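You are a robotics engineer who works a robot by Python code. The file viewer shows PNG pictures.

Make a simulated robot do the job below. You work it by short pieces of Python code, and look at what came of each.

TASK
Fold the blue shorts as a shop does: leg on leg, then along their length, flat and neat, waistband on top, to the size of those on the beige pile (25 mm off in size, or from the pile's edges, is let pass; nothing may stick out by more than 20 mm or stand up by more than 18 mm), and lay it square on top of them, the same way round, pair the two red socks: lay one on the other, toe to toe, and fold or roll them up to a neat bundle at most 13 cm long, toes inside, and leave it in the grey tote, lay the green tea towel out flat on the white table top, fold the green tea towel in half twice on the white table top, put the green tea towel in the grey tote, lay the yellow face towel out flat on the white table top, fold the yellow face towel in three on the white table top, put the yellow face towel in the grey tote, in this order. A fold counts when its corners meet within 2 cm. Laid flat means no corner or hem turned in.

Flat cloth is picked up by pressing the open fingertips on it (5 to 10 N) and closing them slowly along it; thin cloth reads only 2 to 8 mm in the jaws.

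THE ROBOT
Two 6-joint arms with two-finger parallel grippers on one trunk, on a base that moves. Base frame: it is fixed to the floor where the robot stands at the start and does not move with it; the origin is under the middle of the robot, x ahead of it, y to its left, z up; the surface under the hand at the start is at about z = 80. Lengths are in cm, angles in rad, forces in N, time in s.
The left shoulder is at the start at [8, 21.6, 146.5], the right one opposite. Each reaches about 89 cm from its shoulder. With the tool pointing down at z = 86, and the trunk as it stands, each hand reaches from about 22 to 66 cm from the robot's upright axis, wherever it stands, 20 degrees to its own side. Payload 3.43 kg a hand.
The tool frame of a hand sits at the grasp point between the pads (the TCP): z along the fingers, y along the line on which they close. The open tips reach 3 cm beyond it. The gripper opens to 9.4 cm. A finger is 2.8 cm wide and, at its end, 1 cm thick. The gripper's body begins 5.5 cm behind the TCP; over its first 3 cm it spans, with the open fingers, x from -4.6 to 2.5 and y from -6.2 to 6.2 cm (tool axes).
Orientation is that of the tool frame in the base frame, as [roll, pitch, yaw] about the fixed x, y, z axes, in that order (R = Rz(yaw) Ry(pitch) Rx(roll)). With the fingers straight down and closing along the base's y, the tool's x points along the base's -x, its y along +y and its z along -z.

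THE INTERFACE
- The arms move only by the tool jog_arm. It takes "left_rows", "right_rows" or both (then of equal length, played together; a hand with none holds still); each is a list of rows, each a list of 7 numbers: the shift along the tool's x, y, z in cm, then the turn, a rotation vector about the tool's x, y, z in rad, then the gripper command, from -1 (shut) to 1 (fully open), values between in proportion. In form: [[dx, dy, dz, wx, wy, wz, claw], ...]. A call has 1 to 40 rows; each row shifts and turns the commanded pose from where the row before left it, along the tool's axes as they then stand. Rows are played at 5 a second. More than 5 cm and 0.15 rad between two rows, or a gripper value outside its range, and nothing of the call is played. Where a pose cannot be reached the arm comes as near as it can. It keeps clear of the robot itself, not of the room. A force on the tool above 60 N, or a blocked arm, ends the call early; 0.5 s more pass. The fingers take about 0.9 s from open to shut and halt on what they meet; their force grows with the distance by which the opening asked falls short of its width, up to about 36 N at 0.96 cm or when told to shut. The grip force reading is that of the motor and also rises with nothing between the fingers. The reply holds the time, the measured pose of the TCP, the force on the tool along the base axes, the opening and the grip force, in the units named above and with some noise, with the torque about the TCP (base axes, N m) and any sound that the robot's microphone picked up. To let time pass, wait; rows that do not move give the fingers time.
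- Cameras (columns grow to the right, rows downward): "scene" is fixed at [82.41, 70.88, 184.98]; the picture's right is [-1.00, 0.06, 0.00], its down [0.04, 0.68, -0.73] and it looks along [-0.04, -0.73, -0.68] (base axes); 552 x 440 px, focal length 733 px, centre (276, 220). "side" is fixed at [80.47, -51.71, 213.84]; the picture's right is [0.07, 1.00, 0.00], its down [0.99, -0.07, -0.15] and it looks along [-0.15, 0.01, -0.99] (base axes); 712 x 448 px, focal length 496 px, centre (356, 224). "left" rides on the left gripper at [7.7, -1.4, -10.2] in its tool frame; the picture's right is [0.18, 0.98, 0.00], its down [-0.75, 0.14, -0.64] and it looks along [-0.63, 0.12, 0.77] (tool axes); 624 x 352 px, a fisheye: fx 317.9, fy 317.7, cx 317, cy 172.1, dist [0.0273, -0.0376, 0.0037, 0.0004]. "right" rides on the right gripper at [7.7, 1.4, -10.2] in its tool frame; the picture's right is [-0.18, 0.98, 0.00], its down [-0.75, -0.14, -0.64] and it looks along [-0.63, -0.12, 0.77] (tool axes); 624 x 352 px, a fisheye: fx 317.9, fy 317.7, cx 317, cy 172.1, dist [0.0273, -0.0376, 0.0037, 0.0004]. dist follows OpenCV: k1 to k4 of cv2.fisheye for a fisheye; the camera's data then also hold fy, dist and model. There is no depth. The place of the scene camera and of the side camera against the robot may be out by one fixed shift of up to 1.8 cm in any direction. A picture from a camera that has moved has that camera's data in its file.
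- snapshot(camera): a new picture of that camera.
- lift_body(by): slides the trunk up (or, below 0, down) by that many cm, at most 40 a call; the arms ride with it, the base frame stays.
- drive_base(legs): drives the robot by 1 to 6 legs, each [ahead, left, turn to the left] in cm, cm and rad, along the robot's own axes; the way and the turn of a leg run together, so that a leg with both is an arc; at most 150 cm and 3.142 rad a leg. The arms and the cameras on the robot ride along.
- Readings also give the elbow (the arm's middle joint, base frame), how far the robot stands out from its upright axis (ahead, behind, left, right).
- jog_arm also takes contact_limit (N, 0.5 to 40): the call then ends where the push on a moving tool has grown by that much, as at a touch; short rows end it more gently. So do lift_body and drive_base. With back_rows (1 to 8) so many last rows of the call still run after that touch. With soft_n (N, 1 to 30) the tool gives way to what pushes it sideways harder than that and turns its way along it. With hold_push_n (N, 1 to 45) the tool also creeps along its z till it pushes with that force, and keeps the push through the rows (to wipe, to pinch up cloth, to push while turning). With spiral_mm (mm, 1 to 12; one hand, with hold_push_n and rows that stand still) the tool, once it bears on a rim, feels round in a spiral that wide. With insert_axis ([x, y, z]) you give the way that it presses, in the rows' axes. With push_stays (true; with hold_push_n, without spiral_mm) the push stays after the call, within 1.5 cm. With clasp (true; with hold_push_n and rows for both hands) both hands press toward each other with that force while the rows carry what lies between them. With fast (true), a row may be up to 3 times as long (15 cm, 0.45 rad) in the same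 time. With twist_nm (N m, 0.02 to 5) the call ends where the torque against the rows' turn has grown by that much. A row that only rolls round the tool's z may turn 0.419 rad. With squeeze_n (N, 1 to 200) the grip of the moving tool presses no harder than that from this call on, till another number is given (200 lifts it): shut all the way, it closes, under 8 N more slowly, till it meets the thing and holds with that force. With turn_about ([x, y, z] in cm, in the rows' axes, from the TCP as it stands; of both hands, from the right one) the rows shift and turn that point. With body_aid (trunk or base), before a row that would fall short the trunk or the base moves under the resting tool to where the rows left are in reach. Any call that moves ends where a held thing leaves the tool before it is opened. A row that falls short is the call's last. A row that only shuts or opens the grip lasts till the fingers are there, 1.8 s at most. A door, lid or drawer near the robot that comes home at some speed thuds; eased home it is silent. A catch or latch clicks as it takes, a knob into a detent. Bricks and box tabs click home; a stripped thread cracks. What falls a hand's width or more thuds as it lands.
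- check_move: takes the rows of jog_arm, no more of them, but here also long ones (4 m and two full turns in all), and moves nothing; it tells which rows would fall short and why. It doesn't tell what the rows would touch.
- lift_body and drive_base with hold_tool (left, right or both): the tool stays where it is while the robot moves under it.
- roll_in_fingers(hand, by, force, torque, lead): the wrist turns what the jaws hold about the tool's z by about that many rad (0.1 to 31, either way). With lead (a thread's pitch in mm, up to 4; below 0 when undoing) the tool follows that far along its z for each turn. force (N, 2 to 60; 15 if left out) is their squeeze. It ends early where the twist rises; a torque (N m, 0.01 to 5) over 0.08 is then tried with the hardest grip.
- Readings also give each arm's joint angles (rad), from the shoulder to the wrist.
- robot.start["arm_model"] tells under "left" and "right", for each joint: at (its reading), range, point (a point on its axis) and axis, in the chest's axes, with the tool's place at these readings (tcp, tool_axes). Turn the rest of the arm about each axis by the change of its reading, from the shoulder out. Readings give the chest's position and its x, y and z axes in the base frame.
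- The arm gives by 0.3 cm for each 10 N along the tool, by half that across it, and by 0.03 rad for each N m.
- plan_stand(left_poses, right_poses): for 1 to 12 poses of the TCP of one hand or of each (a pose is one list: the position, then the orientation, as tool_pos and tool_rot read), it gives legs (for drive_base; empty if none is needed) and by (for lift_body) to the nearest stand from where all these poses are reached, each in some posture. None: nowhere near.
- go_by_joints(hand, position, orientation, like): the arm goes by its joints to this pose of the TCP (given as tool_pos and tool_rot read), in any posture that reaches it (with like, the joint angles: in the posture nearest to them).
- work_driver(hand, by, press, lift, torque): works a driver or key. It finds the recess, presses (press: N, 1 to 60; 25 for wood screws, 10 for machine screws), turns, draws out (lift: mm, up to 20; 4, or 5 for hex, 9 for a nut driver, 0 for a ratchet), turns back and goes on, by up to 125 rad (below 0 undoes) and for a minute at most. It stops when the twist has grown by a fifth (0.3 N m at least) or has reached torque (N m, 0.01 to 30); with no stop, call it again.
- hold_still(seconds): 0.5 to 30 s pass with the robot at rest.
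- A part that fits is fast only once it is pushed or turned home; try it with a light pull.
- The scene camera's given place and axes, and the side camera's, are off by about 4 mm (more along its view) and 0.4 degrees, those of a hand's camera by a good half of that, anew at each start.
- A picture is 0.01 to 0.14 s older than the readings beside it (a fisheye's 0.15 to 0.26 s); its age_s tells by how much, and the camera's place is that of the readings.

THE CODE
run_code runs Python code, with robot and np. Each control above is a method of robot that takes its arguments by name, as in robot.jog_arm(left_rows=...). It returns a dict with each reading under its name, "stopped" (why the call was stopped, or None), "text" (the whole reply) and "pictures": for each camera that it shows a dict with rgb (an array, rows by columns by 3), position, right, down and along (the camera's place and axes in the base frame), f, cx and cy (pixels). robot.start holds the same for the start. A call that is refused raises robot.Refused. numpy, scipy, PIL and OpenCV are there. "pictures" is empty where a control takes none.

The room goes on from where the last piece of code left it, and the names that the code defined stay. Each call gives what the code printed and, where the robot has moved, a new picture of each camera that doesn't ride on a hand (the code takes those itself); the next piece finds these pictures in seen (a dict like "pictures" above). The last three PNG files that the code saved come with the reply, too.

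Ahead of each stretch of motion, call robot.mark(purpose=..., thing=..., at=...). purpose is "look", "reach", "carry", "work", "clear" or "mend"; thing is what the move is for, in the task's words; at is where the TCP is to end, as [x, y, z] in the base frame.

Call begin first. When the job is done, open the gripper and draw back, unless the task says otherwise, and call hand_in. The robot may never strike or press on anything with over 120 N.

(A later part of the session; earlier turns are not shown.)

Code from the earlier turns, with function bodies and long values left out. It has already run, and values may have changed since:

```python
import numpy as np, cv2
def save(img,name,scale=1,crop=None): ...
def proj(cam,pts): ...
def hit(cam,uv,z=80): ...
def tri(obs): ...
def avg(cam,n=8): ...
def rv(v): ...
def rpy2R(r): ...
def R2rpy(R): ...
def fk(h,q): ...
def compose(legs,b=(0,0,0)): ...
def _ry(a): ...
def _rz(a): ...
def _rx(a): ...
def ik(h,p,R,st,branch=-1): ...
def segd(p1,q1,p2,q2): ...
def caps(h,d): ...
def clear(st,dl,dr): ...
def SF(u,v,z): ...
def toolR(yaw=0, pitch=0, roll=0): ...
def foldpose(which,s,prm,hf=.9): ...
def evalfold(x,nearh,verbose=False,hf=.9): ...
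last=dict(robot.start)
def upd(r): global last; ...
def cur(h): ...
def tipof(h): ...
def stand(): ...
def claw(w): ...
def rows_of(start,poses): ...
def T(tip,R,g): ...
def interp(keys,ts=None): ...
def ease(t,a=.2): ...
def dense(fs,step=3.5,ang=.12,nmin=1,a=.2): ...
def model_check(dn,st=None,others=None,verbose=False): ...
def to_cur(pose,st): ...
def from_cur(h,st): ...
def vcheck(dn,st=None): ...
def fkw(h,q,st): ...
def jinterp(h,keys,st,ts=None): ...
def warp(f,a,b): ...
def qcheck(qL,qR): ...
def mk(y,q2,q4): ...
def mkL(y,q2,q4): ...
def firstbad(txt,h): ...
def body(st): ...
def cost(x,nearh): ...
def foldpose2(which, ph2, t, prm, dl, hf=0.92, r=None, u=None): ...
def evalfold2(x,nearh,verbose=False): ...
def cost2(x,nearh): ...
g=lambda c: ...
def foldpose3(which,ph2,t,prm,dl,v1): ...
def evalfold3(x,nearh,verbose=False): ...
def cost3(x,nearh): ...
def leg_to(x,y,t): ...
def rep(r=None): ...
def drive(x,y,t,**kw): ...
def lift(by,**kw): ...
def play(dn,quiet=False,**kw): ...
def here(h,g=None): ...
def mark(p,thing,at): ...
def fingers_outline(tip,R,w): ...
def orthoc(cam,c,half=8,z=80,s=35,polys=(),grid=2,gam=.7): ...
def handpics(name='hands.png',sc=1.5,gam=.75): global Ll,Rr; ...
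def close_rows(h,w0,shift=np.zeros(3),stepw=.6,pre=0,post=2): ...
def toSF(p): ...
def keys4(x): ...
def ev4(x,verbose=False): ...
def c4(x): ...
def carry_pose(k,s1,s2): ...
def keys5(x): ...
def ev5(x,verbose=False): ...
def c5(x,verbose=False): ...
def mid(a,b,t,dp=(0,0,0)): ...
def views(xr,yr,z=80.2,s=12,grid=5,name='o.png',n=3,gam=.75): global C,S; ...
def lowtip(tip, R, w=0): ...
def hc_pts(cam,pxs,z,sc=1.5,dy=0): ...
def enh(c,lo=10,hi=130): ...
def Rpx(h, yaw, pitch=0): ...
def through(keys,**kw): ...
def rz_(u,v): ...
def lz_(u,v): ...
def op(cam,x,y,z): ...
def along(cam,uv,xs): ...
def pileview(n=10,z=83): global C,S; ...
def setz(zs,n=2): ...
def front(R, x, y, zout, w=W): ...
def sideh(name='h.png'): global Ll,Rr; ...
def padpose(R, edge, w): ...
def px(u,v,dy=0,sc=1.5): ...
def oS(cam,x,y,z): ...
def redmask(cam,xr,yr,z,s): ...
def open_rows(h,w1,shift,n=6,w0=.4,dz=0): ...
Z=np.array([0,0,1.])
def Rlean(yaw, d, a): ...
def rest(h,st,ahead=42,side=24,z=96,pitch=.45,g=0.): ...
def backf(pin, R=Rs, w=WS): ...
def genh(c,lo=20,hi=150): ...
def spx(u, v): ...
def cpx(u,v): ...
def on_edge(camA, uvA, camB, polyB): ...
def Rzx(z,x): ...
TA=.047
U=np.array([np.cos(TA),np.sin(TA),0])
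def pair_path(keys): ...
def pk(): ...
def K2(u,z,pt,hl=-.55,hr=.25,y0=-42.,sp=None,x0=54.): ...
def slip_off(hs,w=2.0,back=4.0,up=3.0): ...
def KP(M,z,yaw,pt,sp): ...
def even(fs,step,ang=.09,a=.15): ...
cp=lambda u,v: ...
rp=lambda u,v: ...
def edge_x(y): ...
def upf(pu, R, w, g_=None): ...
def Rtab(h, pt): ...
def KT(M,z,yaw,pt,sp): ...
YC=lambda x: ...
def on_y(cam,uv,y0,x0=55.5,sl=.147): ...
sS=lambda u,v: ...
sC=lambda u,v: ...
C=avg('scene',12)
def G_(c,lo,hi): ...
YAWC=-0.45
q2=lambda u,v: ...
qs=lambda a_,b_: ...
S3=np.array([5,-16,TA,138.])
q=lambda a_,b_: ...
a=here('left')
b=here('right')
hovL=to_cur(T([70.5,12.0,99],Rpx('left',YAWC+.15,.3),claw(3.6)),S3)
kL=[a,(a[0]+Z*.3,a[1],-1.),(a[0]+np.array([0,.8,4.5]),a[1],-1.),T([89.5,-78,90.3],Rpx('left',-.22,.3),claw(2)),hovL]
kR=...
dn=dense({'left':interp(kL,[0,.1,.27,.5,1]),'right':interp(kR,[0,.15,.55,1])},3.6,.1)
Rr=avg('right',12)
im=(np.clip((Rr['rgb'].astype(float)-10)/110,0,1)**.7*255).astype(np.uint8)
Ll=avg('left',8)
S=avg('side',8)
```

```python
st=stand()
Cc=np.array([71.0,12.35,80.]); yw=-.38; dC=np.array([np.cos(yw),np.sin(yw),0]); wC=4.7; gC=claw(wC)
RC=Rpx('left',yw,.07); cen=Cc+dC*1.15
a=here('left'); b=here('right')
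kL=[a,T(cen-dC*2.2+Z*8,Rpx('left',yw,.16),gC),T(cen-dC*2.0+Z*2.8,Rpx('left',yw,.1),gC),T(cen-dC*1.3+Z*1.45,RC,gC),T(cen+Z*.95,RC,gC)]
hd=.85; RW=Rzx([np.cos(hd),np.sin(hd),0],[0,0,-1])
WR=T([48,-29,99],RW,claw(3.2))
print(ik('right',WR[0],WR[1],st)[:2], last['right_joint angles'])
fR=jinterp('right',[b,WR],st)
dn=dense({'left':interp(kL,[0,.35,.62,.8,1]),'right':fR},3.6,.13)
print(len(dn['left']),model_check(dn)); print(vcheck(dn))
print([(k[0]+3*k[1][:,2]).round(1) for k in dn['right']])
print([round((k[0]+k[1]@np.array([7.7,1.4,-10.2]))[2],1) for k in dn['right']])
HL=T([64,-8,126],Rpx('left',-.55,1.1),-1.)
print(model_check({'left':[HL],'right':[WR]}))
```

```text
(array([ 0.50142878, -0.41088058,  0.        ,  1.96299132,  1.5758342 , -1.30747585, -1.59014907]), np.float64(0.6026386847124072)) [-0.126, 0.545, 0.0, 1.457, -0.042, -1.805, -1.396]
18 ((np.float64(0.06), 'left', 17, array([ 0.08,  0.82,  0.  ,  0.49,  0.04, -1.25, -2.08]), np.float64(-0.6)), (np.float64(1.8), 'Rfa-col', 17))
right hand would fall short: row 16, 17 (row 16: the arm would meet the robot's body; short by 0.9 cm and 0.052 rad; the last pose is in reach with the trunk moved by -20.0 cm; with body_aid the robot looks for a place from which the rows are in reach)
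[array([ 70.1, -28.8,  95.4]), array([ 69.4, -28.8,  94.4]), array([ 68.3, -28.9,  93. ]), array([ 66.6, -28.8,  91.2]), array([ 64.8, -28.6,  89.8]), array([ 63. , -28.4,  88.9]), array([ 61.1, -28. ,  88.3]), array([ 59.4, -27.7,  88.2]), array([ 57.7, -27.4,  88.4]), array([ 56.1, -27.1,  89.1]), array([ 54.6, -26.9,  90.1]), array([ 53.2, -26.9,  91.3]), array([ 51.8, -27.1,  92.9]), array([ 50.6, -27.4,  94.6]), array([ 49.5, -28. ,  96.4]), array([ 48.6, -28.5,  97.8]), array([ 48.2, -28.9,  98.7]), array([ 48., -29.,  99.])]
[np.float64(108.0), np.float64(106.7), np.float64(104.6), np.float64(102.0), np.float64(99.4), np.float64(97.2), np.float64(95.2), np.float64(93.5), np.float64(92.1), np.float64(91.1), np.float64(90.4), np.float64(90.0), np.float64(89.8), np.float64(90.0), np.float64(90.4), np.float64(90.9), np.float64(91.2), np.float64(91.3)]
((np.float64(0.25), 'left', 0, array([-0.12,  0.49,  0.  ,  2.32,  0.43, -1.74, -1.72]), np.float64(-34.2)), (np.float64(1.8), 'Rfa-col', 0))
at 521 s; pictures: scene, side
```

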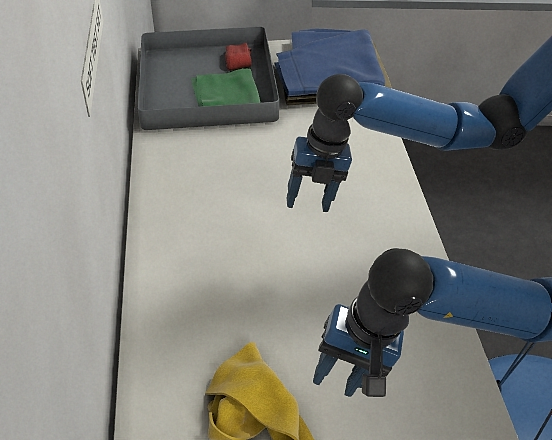

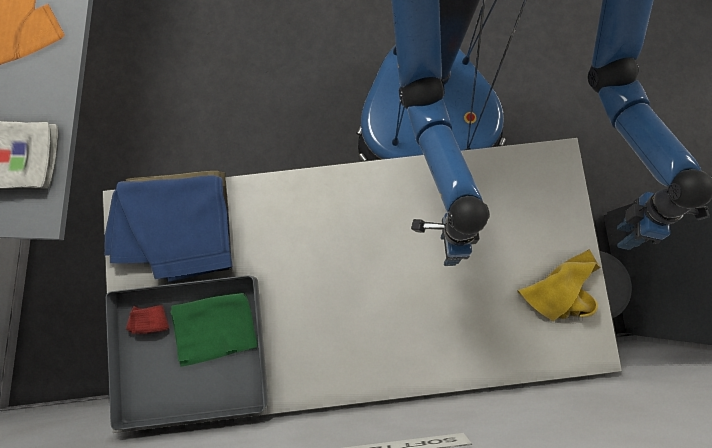

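```python
mark('reach','yellow face towel',cen+Z*4)
r=lift(-7)
a=here('left')
kL=[a,T(cen-dC*2.0+Z*5.5,Rpx('left',yw,.14),gC),T(cen-dC*2.0+Z*2.6,Rpx('left',yw,.09),gC),T(cen-dC*1.3+Z*1.4,RC,gC),T(cen+Z*1.0,RC,gC)]
dn=dense({'left':interp(kL,[0,.32,.58,.78,1])},2.2,.08)
print(len(dn['left']),model_check(dn),model_check({'left':[T(cen+dC*2+Z*.2,RC,0)]}))
r=play(dn)
Ll=avg('left',6); save(Ll['rgb'],'c.png',3,(120,0,520,260))
```

```text
t 522.8 stopped: None | stand [  5.14 -16.56   0.04 131.  ]
  left tip [70.45 11.69 91.74] F [0.4, 0.0, -0.6] w 3.56 ff 0.1 q [ 0.11  0.57  0.    1.49  0.13 -1.8  -1.97]
  right tip [ 70.35 -28.88  88.77] F [-1.0, -0.1, 1.1] w 5.5 ff 0.1 q [-0.13  0.55  0.    1.46 -0.04 -1.8  -1.4 ]
12 ((np.float64(0.22), 'left', 0, array([ 0.12,  0.57,  0.  ,  1.47,  0.13, -1.79, -1.98]), np.float64(-12.9)), (np.float64(10.0), 'Relbow-table', 11)) ((np.float64(0.19), 'left', 0, array([ 0.06,  0.82,  0.  ,  0.69,  0.03, -1.45, -2.06]), np.float64(-1.9)), (np.float64(10.0), 'Relbow-table', 0))
t 525.5 stopped: None | stand [  5.13 -16.56   0.04 131.  ]
  left tip [72.04 11.96 81.02] F [-0.9, -0.6, 0.3] w 4.64 ff 0.0 q [ 0.08  0.73  0.    0.9   0.04 -1.56 -2.08]
  right tip [ 70.34 -28.88  88.72] F [-0.6, 0.0, 1.0] w 5.5 ff 0.0 q [-0.13  0.55  0.    1.46 -0.04 -1.8  -1.4 ]
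  >> left joints allow a turn about the tool's z of [0.873, -5.061]
  err {'left': array([-0.03,  0.05,  0.02])}
at 526 s; pictures: scene, side, c.png
```

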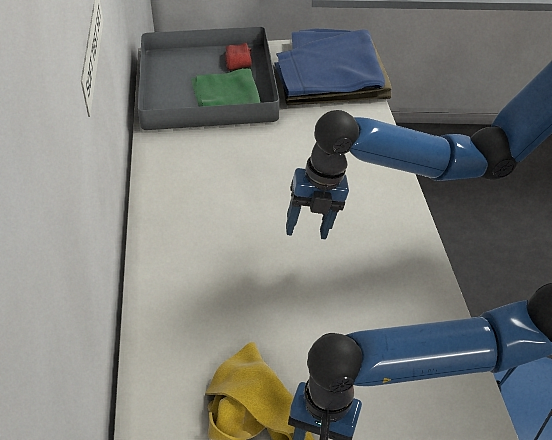

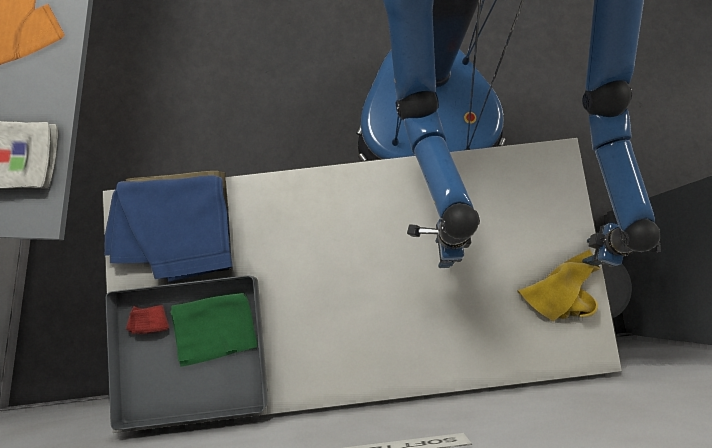

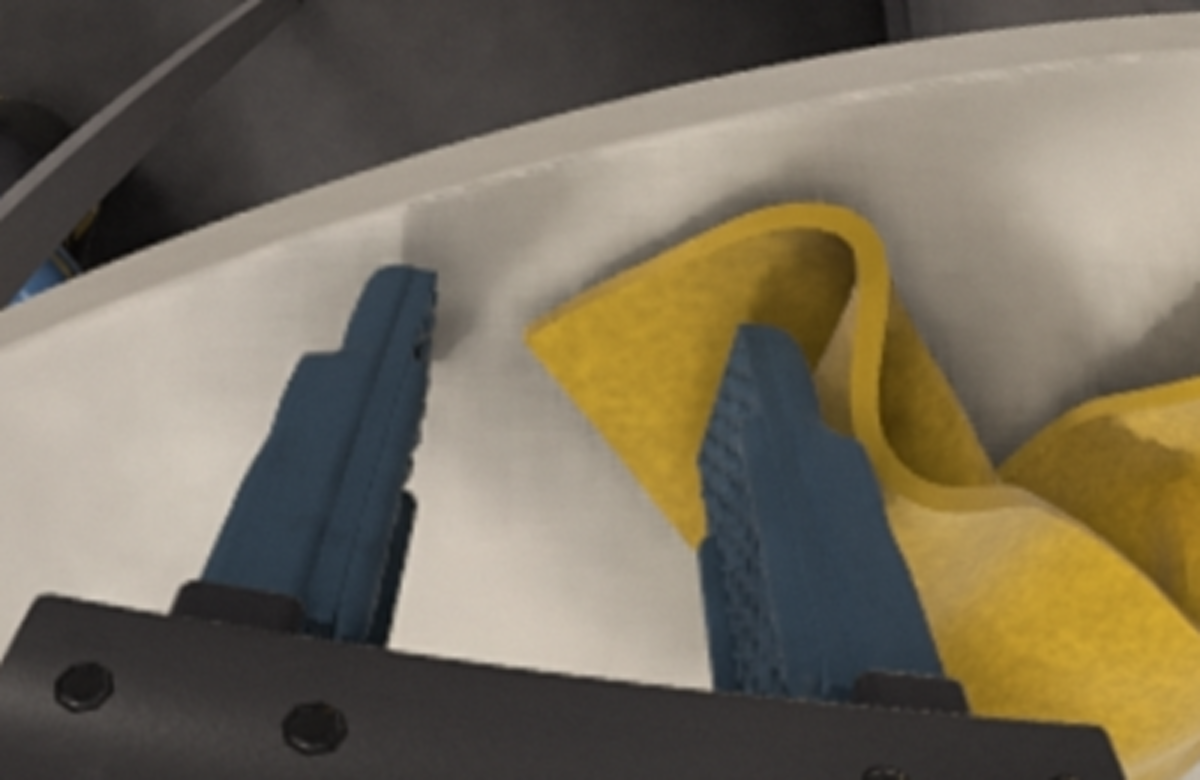

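```python
mark('reach','yellow face towel',cur('left')[0]+dC*2)
r=play({'left':close_rows('left',4.7,dC*2.15,.55,pre=6,post=2)},hold_push_n=8)
Ll=avg('left',6); save(Ll['rgb'],'c.png',3,(120,0,520,260))
```

```text
t 528.9 stopped: None | stand [  4.98 -16.59   0.04 131.  ]
  left tip [73.94 11.19 80.27] F [-3.5, 0.2, 6.5] w 0.46 ff 10.0 q [ 0.06  0.82  0.    0.69  0.03 -1.45 -2.06]
  right tip [ 70.24 -28.9   88.79] F [-0.3, 0.0, 0.8] w 5.5 ff 0.1 q [-0.13  0.55  0.    1.46 -0.04 -1.8  -1.4 ]
  >> left joints allow a turn about the tool's z of [0.873, -5.061]
  err {'left': array([ 0.05, -0.06, -0.75])}
at 529 s; pictures: scene, side, c.png
```

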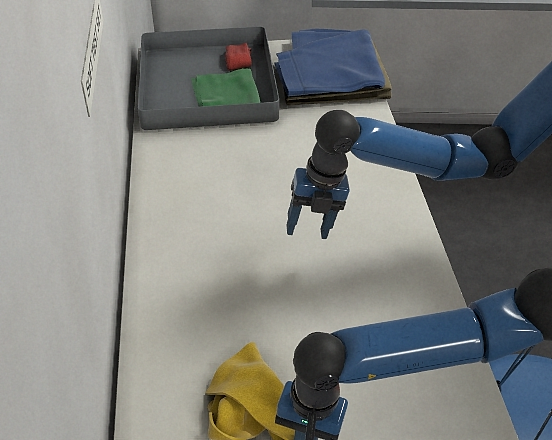

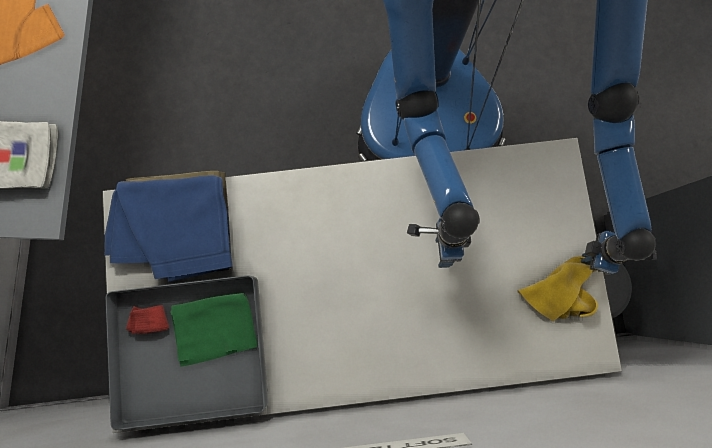

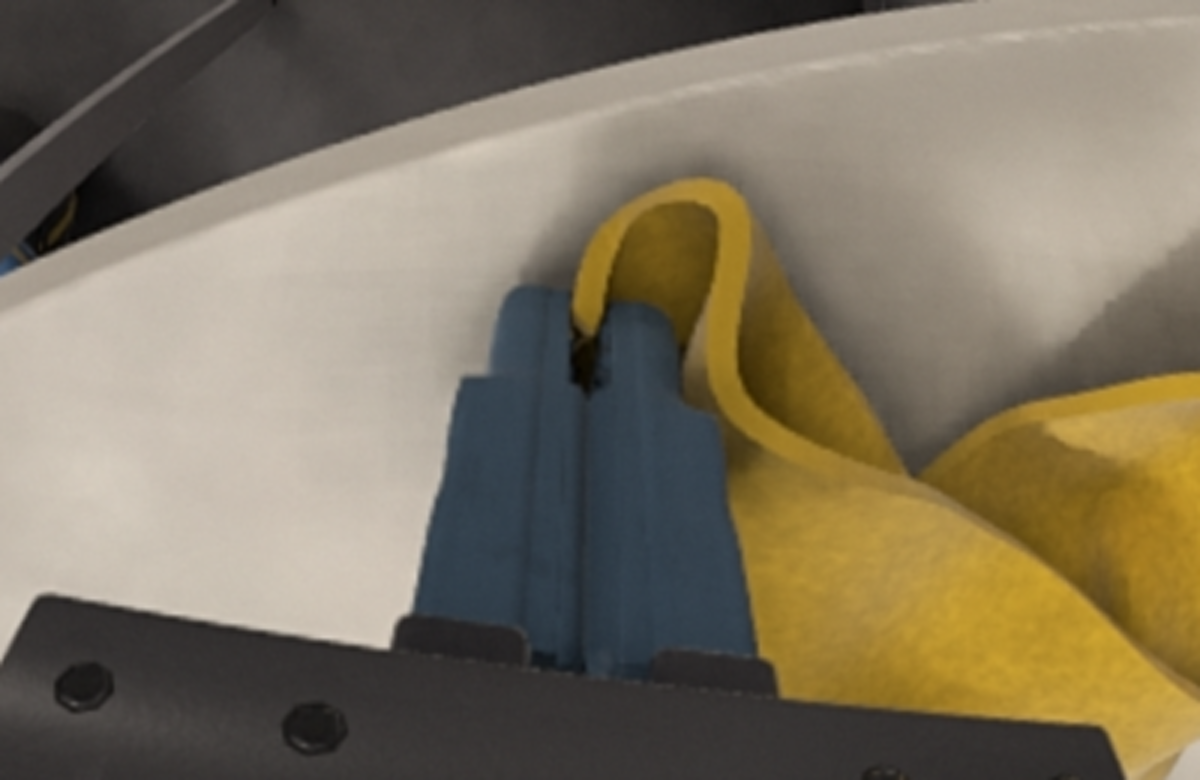

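```python
st=stand().copy(); st[3]+=9
a=here('left'); b=here('right'); a=(a[0]+Z*9,a[1],a[2]); b=(b[0]+Z*9,b[1],b[2])
HL=T([70,-9,126],Rpx('left',-.55,1.1),-1.)
WR=T([55,-30,100],RW,claw(3.2))
kL=[a,T([73,5,100],Rpx('left',-.43,.42),-1.),T([71,-4,115],Rpx('left',-.5,.85),-1.),HL]
m=mid(b,WR,.5); m=T([63,-31,97],m[1],m[2])
dn=dense({'left':interp(kL),'right':interp([b,m,WR])},3.6,.13)
print(len(dn['left']),model_check(dn,st))
print([round((k[0]+k[1]@np.array([7.7,1.4,-10.2]))[2],1) for k in dn['right']])
print(robot.check_move(**{h+'_rows':rows_of(cur(h),[(k[0]-Z*9,k[1],k[2]) for k in o]) for h,o in dn.items()})['text'])
```

```text
16 ((np.float64(0.21), 'right', 0, array([-0.12,  0.54,  0.  ,  1.47, -0.02, -1.8 , -1.39]), np.float64(-12.8)), (np.float64(6.5), 'Rfa-col', 15))
[np.float64(110.2), np.float64(109.5), np.float64(108.3), np.float64(106.6), np.float64(105.0), np.float64(103.3), np.float64(101.7), np.float64(100.1), np.float64(98.6), np.float64(97.1), np.float64(95.8), np.float64(94.5), np.float64(93.5), np.float64(92.8), np.float64(92.4), np.float64(92.3)]
every row is in reach
at 529 s; pictures: scene, side
```

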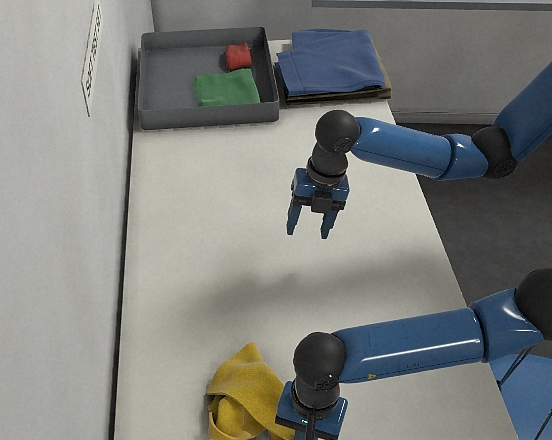

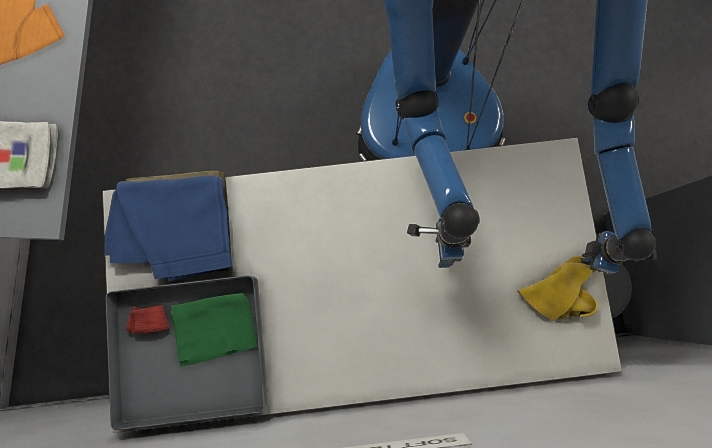

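```python
mark('work','yellow face towel',HL[0])
r=lift(9)
if not r['stopped'] and last['left_width']>.15:
    r=play(dn)
handpics()
```

```text
t 530.5 stopped: None | stand [  5.13 -16.56   0.04 139.96]
  left tip [73.95 11.2  88.71] F [-1.1, 0.6, -1.5] w 0.46 ff 9.7 q [ 0.06  0.83  0.    0.67  0.03 -1.43 -2.06]
  right tip [ 70.35 -28.9   97.66] F [-0.1, 0.0, 0.3] w 5.5 ff 0.0 q [-0.13  0.55  0.    1.45 -0.04 -1.8  -1.4 ]
t 534.4 stopped: None | stand [  5.12 -16.56   0.04 139.97]
  left tip [ 70.11  -8.98 126.09] F [1.7, -0.4, -1.1] w 0.46 ff 9.9 q [-0.13  0.54  0.    2.1   0.42 -1.59 -1.79]
  right tip [ 54.94 -29.99 100.02] F [0.3, -0.6, 0.9] w 3.17 ff 0.1 q [ 0.42 -0.23  0.    1.79  1.58 -1.22 -1.58]
  >> left joints allow a turn about the tool's z of [1.222, -4.712]
  >> right joints allow a turn about the tool's z of [4.538, -1.396]
  err {'left': array([0.12, 0.03, 0.1 ]), 'right': array([-0.06,  0.01,  0.01])}
at 535 s; pictures: scene, side, hands.png
```

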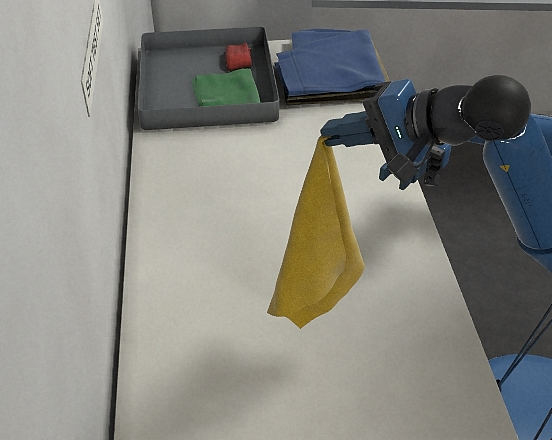

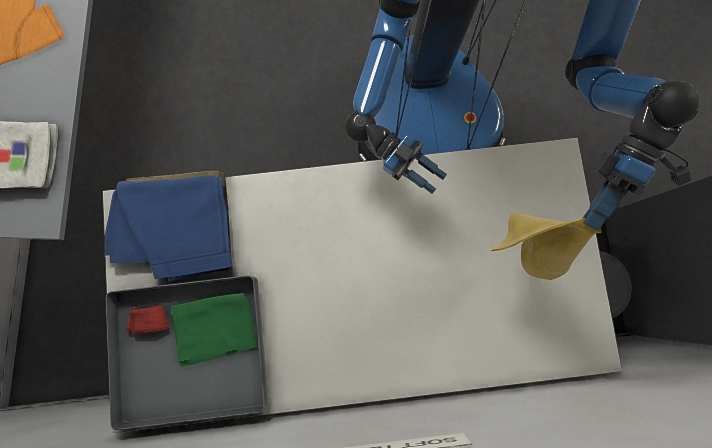

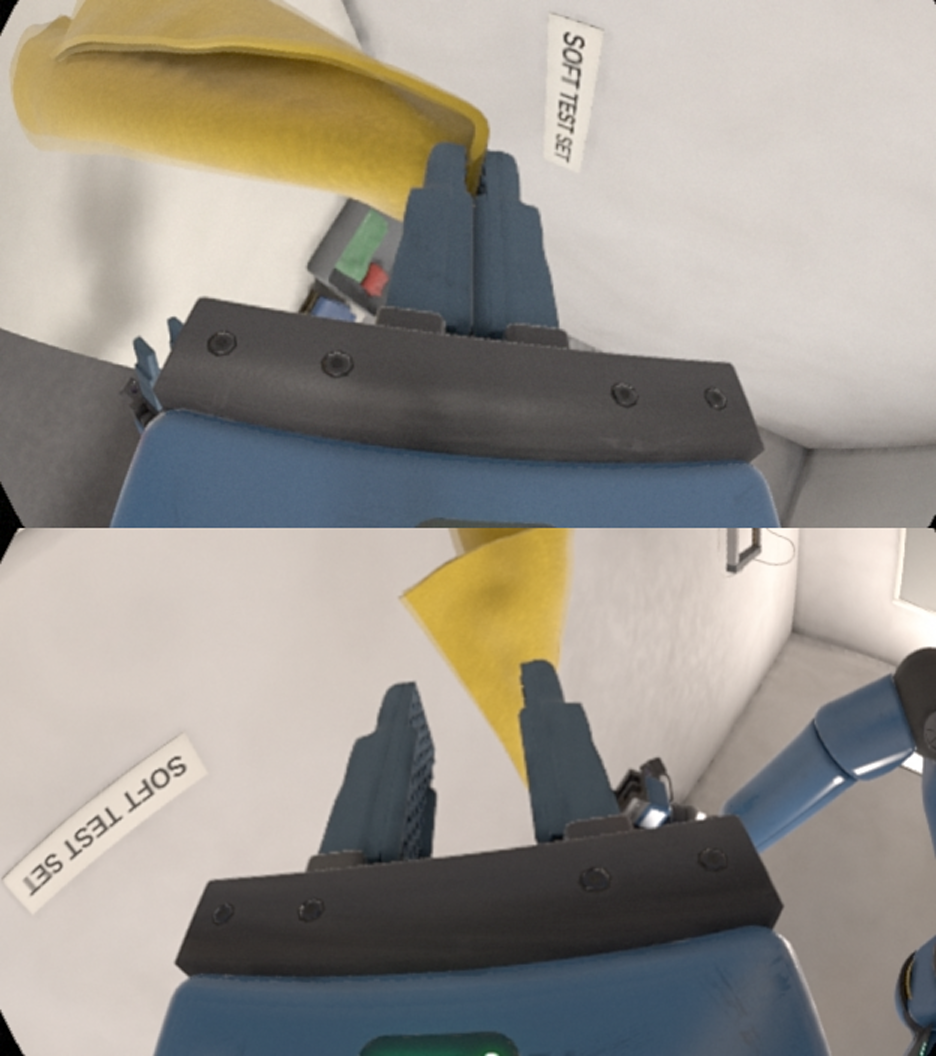

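```python
import time
def ymask(c):
    r=c['rgb'].astype(int); return (r[...,0]-r[...,2]>55)&(r[...,1]-r[...,2]>35)
for i in range(4):
    s_=g('side'); m=ymask(s_); m[:,:400]=0; ys,xs=np.nonzero(m); j=xs.argmin(); print(xs[j],ys[j],m.sum()); time.sleep(.3)
S=avg('side',3); C=avg('scene',3); handpics()
a=cv2.resize(S['rgb'][190:300,480:620],None,fx=6,fy=6,interpolation=cv2.INTER_CUBIC); b=cv2.resize(C['rgb'][120:340,240:400],None,fx=3,fy=3,interpolation=cv2.INTER_CUBIC)
save(np.hstack([a,b]),'c.png')
```

```text
Traceback (most recent call last):
  File "code202", line 5, in <module>
    s_=g('side'); m=ymask(s_); m[:,:400]=0; ys,xs=np.nonzero(m); j=xs.argmin(); print(xs[j],ys[j],m.sum()); time.sleep(.3)
  File "code16", line 3, in <lambda>
    g=lambda c:255*(np.asarray(c['rgb'])/255.)**.6
                               ~^^^^^^^
TypeError: string indices must be integers, not 'str'
at 535 s; pictures: none, as the robot has not moved
```

```python
for i in range(4):
    s_=avg('side',1); m=ymask(s_); m[:,:400]=0; ys,xs=np.nonzero(m); j=xs.argmin(); print(xs[j],ys[j],m.sum()); time.sleep(.3)
S=avg('side',3); C=avg('scene',3); handpics()
a=cv2.resize(np.asarray(S['rgb'])[190:300,480:620],None,fx=6,fy=6,interpolation=cv2.INTER_CUBIC); b=cv2.resize(np.asarray(C['rgb'])[120:340,240:400],None,fx=3,fy=3,interpolation=cv2.INTER_CUBIC)
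save(np.hstack([a,b]),'c.png')
```

```text
465 116 2528
465 116 2472
465 116 2610
465 116 2713
at 540 s; pictures: hands.png, c.png
```

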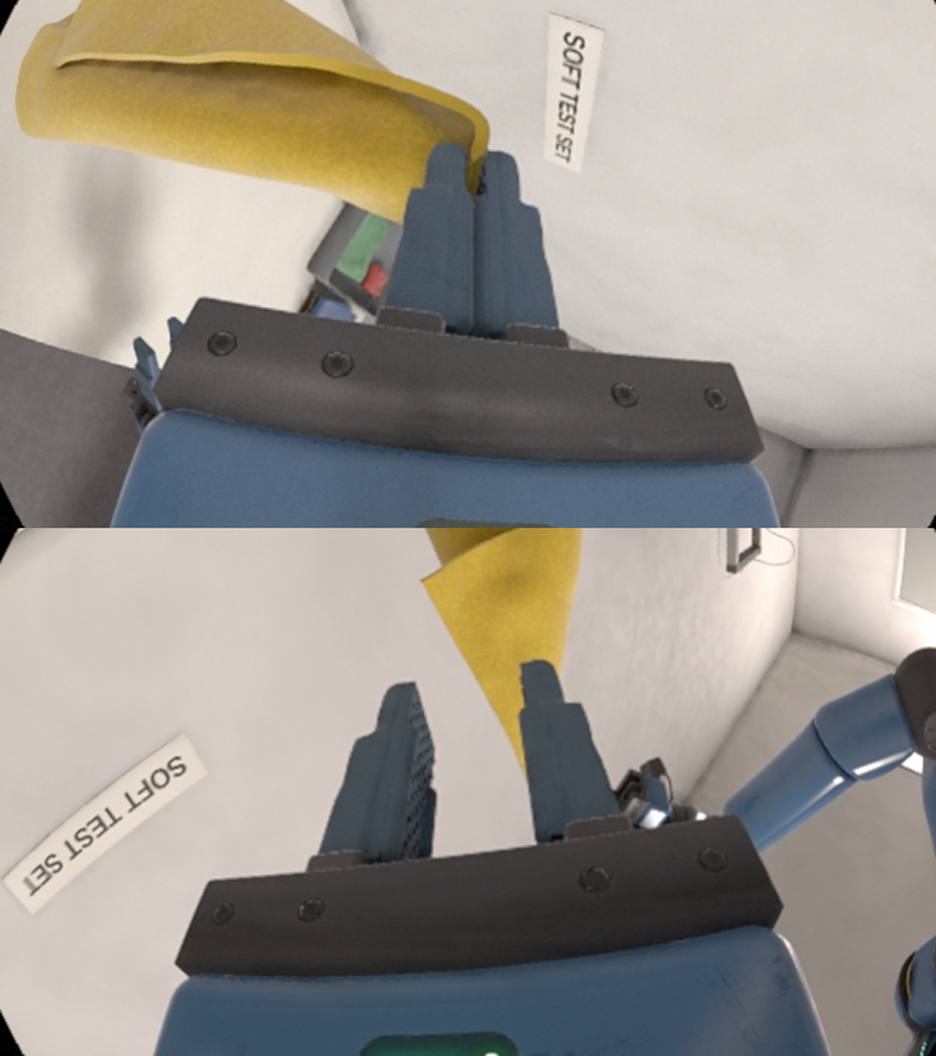

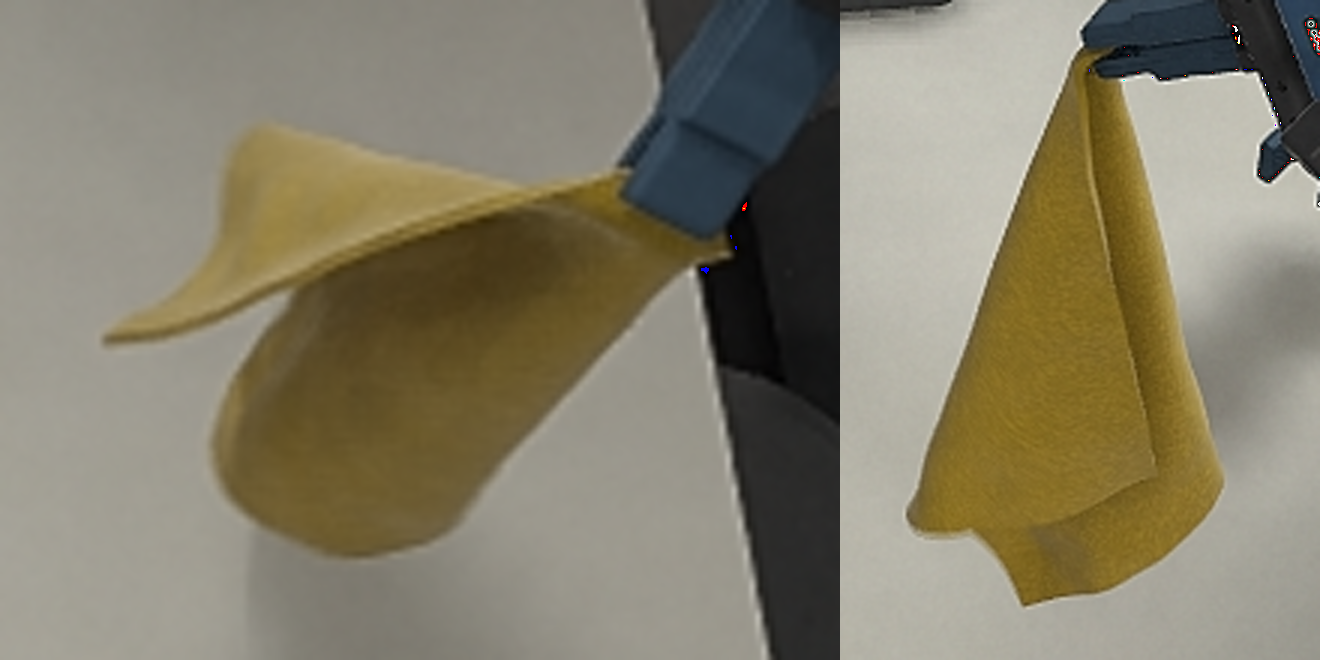

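```python
def tipS(c):
    m=ymask(c); m[:,:482]=0; m[:200]=0; m[300:]=0; ys,xs=np.nonzero(m); k=xs-0.3*ys; j=np.argsort(k)[:2]; return (xs[j].mean()-.5,ys[j].mean())
def tipR(c):
    r=np.asarray(c['rgb']).astype(int); m=(r[...,0]-r[...,2]>75)&(r[...,1]-r[...,2]>50); m[:12]=0; m[200:]=0; ys,xs=np.nonzero(m); k=xs-0.12*ys; j=np.argsort(k)[:2]; return (xs[j].mean()-.5,ys[j].mean())
def snap(n):
    r=robot.snapshot(camera=n); return r['pictures'][n], r.get('clock')
for i in range(14):
    s_,t_=snap('side'); r_,_=snap('right'); a_,b_=tipS(s_),tipR(r_); P,e=tri([(s_,a_),(r_,b_)]); print(t_,np.round(a_,1),np.round(b_,1),P.round(1),round(e[0],2))
```

```text
None [501.5 245.5] [281.5  36.5] [ 70.6 -17.8 100.8] 0.23
None [501. 246.] [281.5  36.5] [ 70.7 -17.8 100.8] 0.15
None [501. 246.] [281.5  36.5] [ 70.7 -17.8 100.8] 0.15
None [501. 246.] [281.5  36.5] [ 70.7 -17.8 100.8] 0.15
None [501.5 245.5] [281.5  36.5] [ 70.6 -17.8 100.8] 0.23
None [501. 246.] [281.5  36.5] [ 70.7 -17.8 100.8] 0.15
None [501. 246.] [281.5  36.5] [ 70.7 -17.8 100.8] 0.15
None [501. 246.] [281.5  37.5] [ 70.7 -17.9 100.9] 0.15
None [501. 246.] [281.5  37.5] [ 70.7 -17.9 100.9] 0.15
None [501.5 245.5] [281.5  36.5] [ 70.6 -17.8 100.8] 0.23
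None [501. 246.] [281.5  37.5] [ 70.7 -17.9 100.9] 0.15
None [501. 246.] [281.5  36.5] [ 70.7 -17.8 100.8] 0.15
None [501.5 245.5] [281.5  36.5] [ 70.6 -17.8 100.8] 0.23
None [501. 246.] [281.5  36.5] [ 70.7 -17.8 100.8] 0.15
at 540 s; pictures: none, as the robot has not moved
```

```python
S=avg('side',8); Rr=avg('right',8); C=avg('scene',4)
save(S['rgb'],'c.png',14,(492,200,572,260)); save(Rr['rgb'],'c2.png',7,(265,0,400,130))
```

```text
at 540 s; pictures: c.png, c2.png
```

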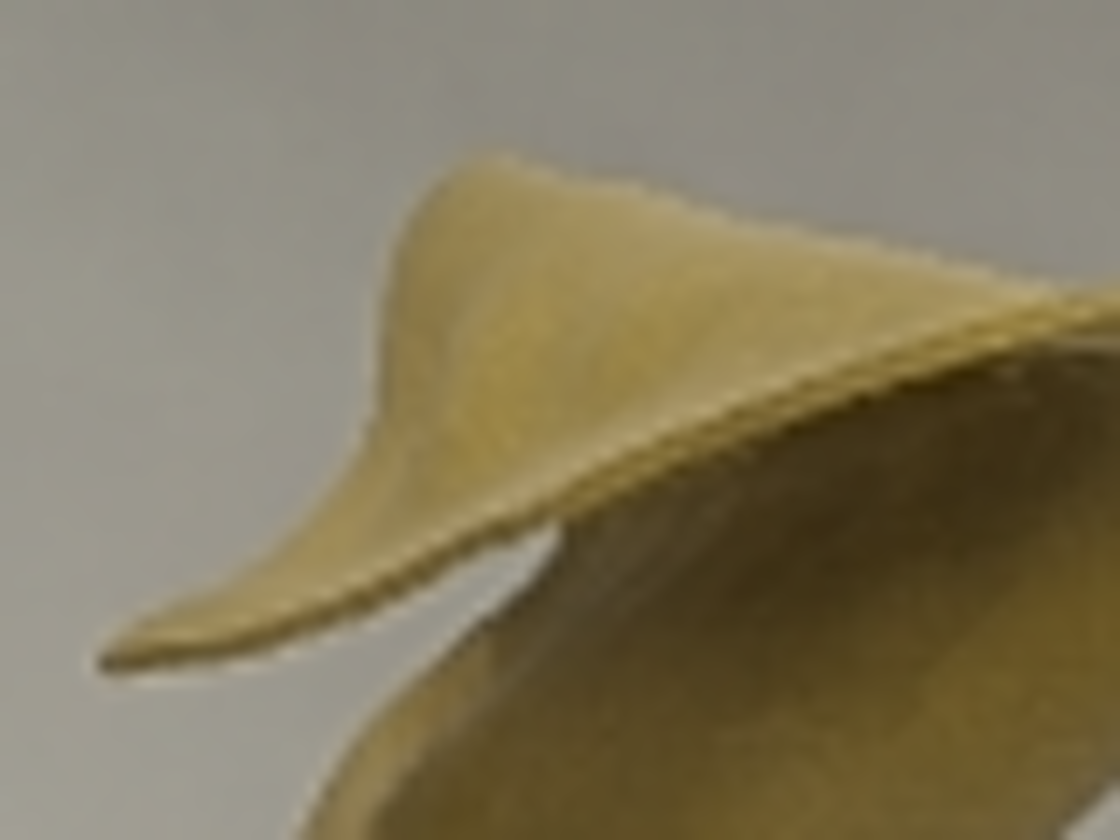

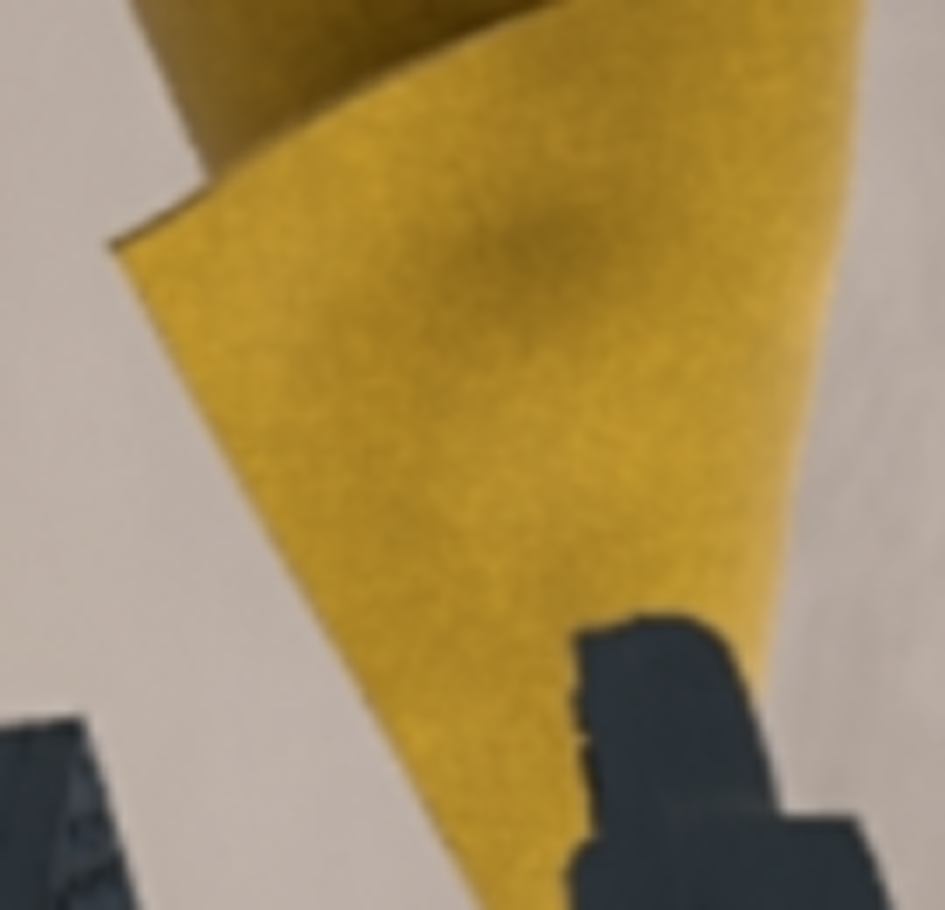

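```python
qS=lambda a_,b_:(492+a_/14-.46,200+b_/14-.46); qR=lambda a_,b_:(265+a_/7-.43,b_/7-.43)
F=tri([(S,qS(92,662)),(Rr,qR(108,245))]); print(F)
def curve(camA,ptsA,camB,polyB):
    out=[]
    pb=np.array(polyB,float); tt=np.linspace(0,len(pb)-1,120); pb=np.c_[np.interp(tt,range(len(polyB)),pb[:,0]),np.interp(tt,range(len(polyB)),pb[:,1])]
    for uv in ptsA:
        res=[tri([(camA,uv),(camB,tuple(b))]) for b in pb]; j=int(np.argmin([r_[1][0] for r_ in res])); out.append((res[j][0].round(2),round(res[j][1][0],2),j))
    return out
hemUpS=[qS(*p) for p in ((92,662),(200,662),(300,625),(430,565),(560,505),(720,430))]
hemUpR=[qR(*p) for p in ((180,375),(250,495),(330,635),(470,890))]
for o in curve(Rr,hemUpR,S,hemUpS): print('up',o)
hemLoS=[qS(*p) for p in ((92,662),(150,615),(230,578),(300,525),(360,455),(380,380),(385,280))]
hemLoR=[qR(*p) for p in ((200,188),(300,120),(420,55),(560,2))]
for o in curve(Rr,hemLoR,S,hemLoS): print('lo',o)
```

```text
(array([ 70.63479171, -18.25615443, 100.41562604]), [np.float64(0.0543112686480588), np.float64(0.05431126864808181)])
up (array([ 70.96, -17.16, 102.99]), np.float64(0.01), 26)
up (array([ 70.75, -16.47, 105.35]), np.float64(0.0), 47)
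up (array([ 70.39, -15.74, 108.22]), np.float64(0.0), 66)
up (array([ 69.67, -14.3 , 114.05]), np.float64(0.02), 105)
lo (array([ 69.84, -16.9 ,  99.96]), np.float64(0.0), 23)
lo (array([ 69.16, -15.27,  99.38]), np.float64(0.01), 44)
lo (array([ 68.02, -13.63,  98.8 ]), np.float64(0.02), 68)
lo (array([ 66.26, -12.37,  98.27]), np.float64(0.01), 96)
at 540 s; pictures: none, as the robot has not moved
```

```python
Fp=F[0]; up=np.array([70.75,-16.47,105.35])-Fp; up/=np.linalg.norm(up); lo=np.array([69.16,-15.27,99.38])-Fp; lo/=np.linalg.norm(lo); up=up-lo*(up@lo); up/=np.linalg.norm(up)
ph=.5; zt=np.cos(ph)*lo+np.sin(ph)*up; xt=-(np.cos(ph)*up-np.sin(ph)*lo)
B=_rz(-.5); tL=tipof('left'); tL2=tL+[-4,0,0]
F2=tL2+B@(Fp-tL); RG2=Rzx(B@zt,B@xt); print(F2,RG2.round(2))
a=here('left'); b=here('right')
eL=T(tL2,B@a[1],-1.); eR=T(F2-RG2[:,2]*7-RG2[:,0]*.6,RG2,claw(3.8))
dn=dense({'left':interp([a,eL]),'right':interp([b,eR])},1.6,.07,a=.45)
print(len(dn['left']),model_check(dn)); print(model_check({'left':[eL],'right':[T(F2+RG2[:,2]*3.3,RG2,0)]}))
mark('reach','yellow face towel',eR[0])
r=play(dn)
r=upd(robot.hold_still(seconds=2.0))
```

```text
[ 62.12263342 -17.37284738 100.41562604] [[-0.14 -0.98  0.12]
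 [ 0.21  0.09  0.97]
 [-0.97  0.16  0.19]]
18 ((np.float64(0.25), 'left', 16, array([ 0.04,  0.6 ,  0.  ,  1.97,  0.97, -1.75, -2.09]), np.float64(-24.4)), (np.float64(6.5), 'Rfa-col', 0))
((np.float64(0.25), 'left', 0, array([ 0.04,  0.6 ,  0.  ,  1.97,  0.97, -1.75, -2.1 ]), np.float64(-24.4)), (np.float64(15.0), 'Relbow-table', 0))
t 544.2 stopped: None | stand [  5.15 -16.56   0.04 139.97]
  left tip [ 66.16  -9.   126.13] F [5.0, -2.0, -1.4] w 0.46 ff 10.3 q [ 0.04  0.6   0.    1.97  0.96 -1.75 -2.09]
  right tip [ 61.43 -24.29  99.67] F [1.2, 1.2, -2.4] w 3.76 ff 0.0 q [ 0.26  0.35  0.    0.96  1.73 -1.7  -1.65]
  >> left joints allow a turn about the tool's z of [0.873, -5.061]
  >> right joints allow a turn about the tool's z of [4.538, -1.222]
  err {'left': array([ 0.05, -0.03,  0.04]), 'right': array([0.07, 0.03, 0.02])}
at 546 s; pictures: scene, side
```

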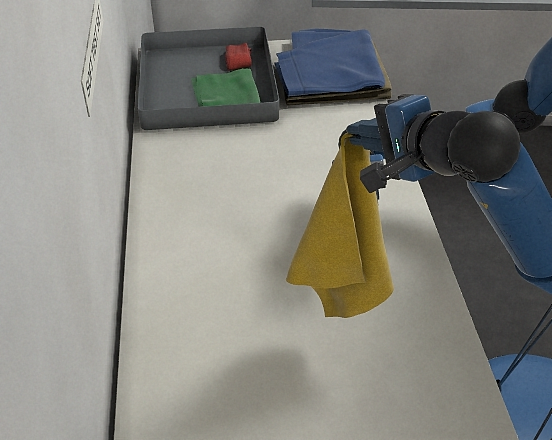

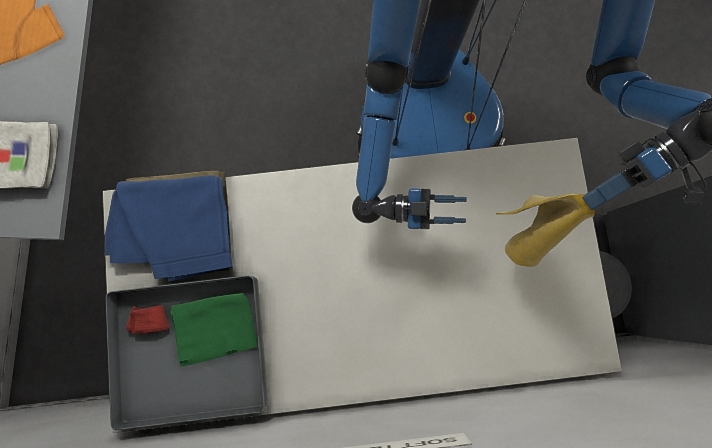

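```python
def tipS(c):
    m=ymask(c); m[:,:482]=0; m[:190]=0; m[230:]=0; ys,xs=np.nonzero(m); j=np.argsort(xs)[:2]; return (xs[j].mean()-.5,ys[j].mean())
for i in range(6):
    s_,_=snap('side'); print(tipS(s_),end=' '); time.sleep(.15)
S=avg('side',6); Rr=avg('right',6)
save(S['rgb'],'c.png',10,(430,180,570,250)); save(Rr['rgb'],'c2.png',4,(200,0,440,200)); print(proj(Rr,F2),proj(S,F2))
```

```text
(np.float64(508.0), np.float64(213.0)) (np.float64(508.0), np.float64(213.0)) (np.float64(508.0), np.float64(213.0)) (np.float64(507.0), np.float64(213.0)) (np.float64(508.0), np.float64(213.0)) (np.float64(507.0), np.float64(213.0)) [316.2818041   58.59900368] [497.99070143 210.06130842]
at 547 s; pictures: c.png, c2.png
```

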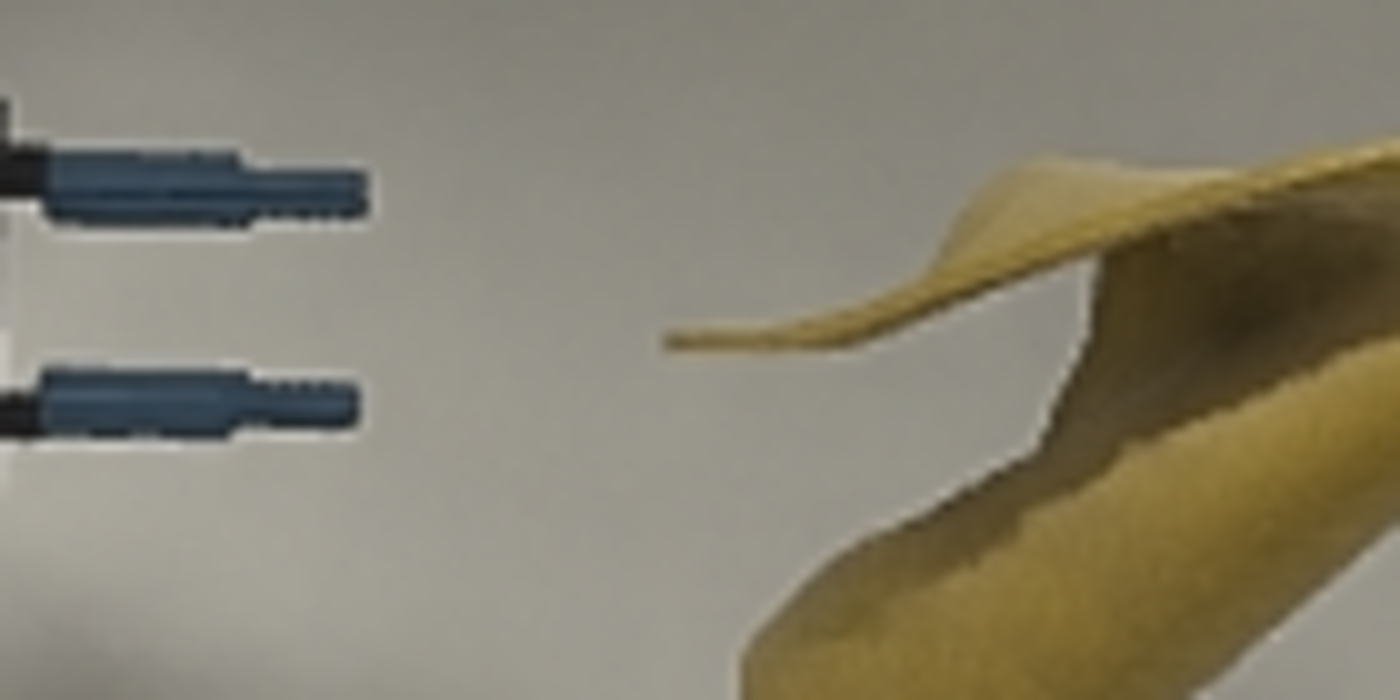

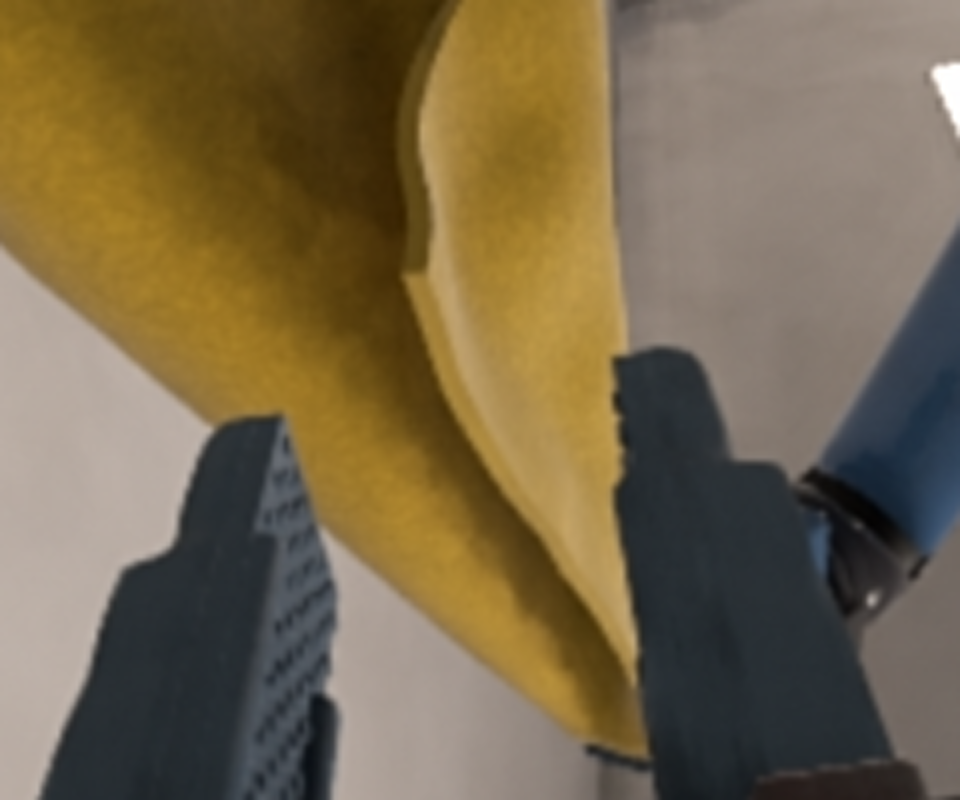

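```python
F3,e=tri([(S,(430+66.3-.45,180+34.1-.45)),(Rr,(200+415/4-.38,275/4-.38))]); print(F3,e)
p,R=cur('right'); print('in tool',(R.T@(F3-tipof('right'))).round(2))
eR=T(F3+R[:,2]*3.2-R[:,0]*.15,R,claw(3.8))
m=T(F3-R[:,2]*1.2,R,claw(3.8))
o=dense({'right':interp([here('right'),m,eR])},1.8,.07,a=.3)['right']
o+=[(eR[0],R,claw(2.6)),(eR[0],R,claw(1.4)),(eR[0],R,-1.),(eR[0],R,-1.)]
print(len(o),model_check({'right':o}))
mark('reach','yellow face towel',eR[0])
r=play({'right':o})
handpics()
```

```text
[ 62.98449597 -17.99865025 100.51350845] [np.float64(0.031951171747810515), np.float64(0.031951171747800086)]
in tool [ 0.24 -0.82  6.49]
12 ((np.float64(0.32), 'right', 0, array([ 0.25,  0.35,  0.  ,  0.96,  1.73, -1.69, -1.65]), np.float64(-4.6)), (np.float64(15.2), 'Relbow-table', 0))
t 550.4 stopped: None | stand [  5.13 -16.56   0.04 139.97]
  left tip [ 66.18  -9.02 126.08] F [4.4, -2.0, -1.4] w 0.46 ff 10.7 q [ 0.04  0.6   0.    1.97  0.96 -1.75 -2.09]
  right tip [ 63.37 -14.87 101.25] F [1.0, 2.0, -1.8] w 0.29 ff 36.2 q [ 0.05  0.36  0.    1.    1.78 -1.49 -1.64]
  >> left_mean force [4.53, -1.94, -1.52]
  >> right_mean force [1.25, 1.89, -1.7]
  >> right joints allow a turn about the tool's z of [4.538, -1.222]
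  err {'right': array([-0.02,  0.03, -0.01])}
at 550 s; pictures: scene, side, hands.png
```

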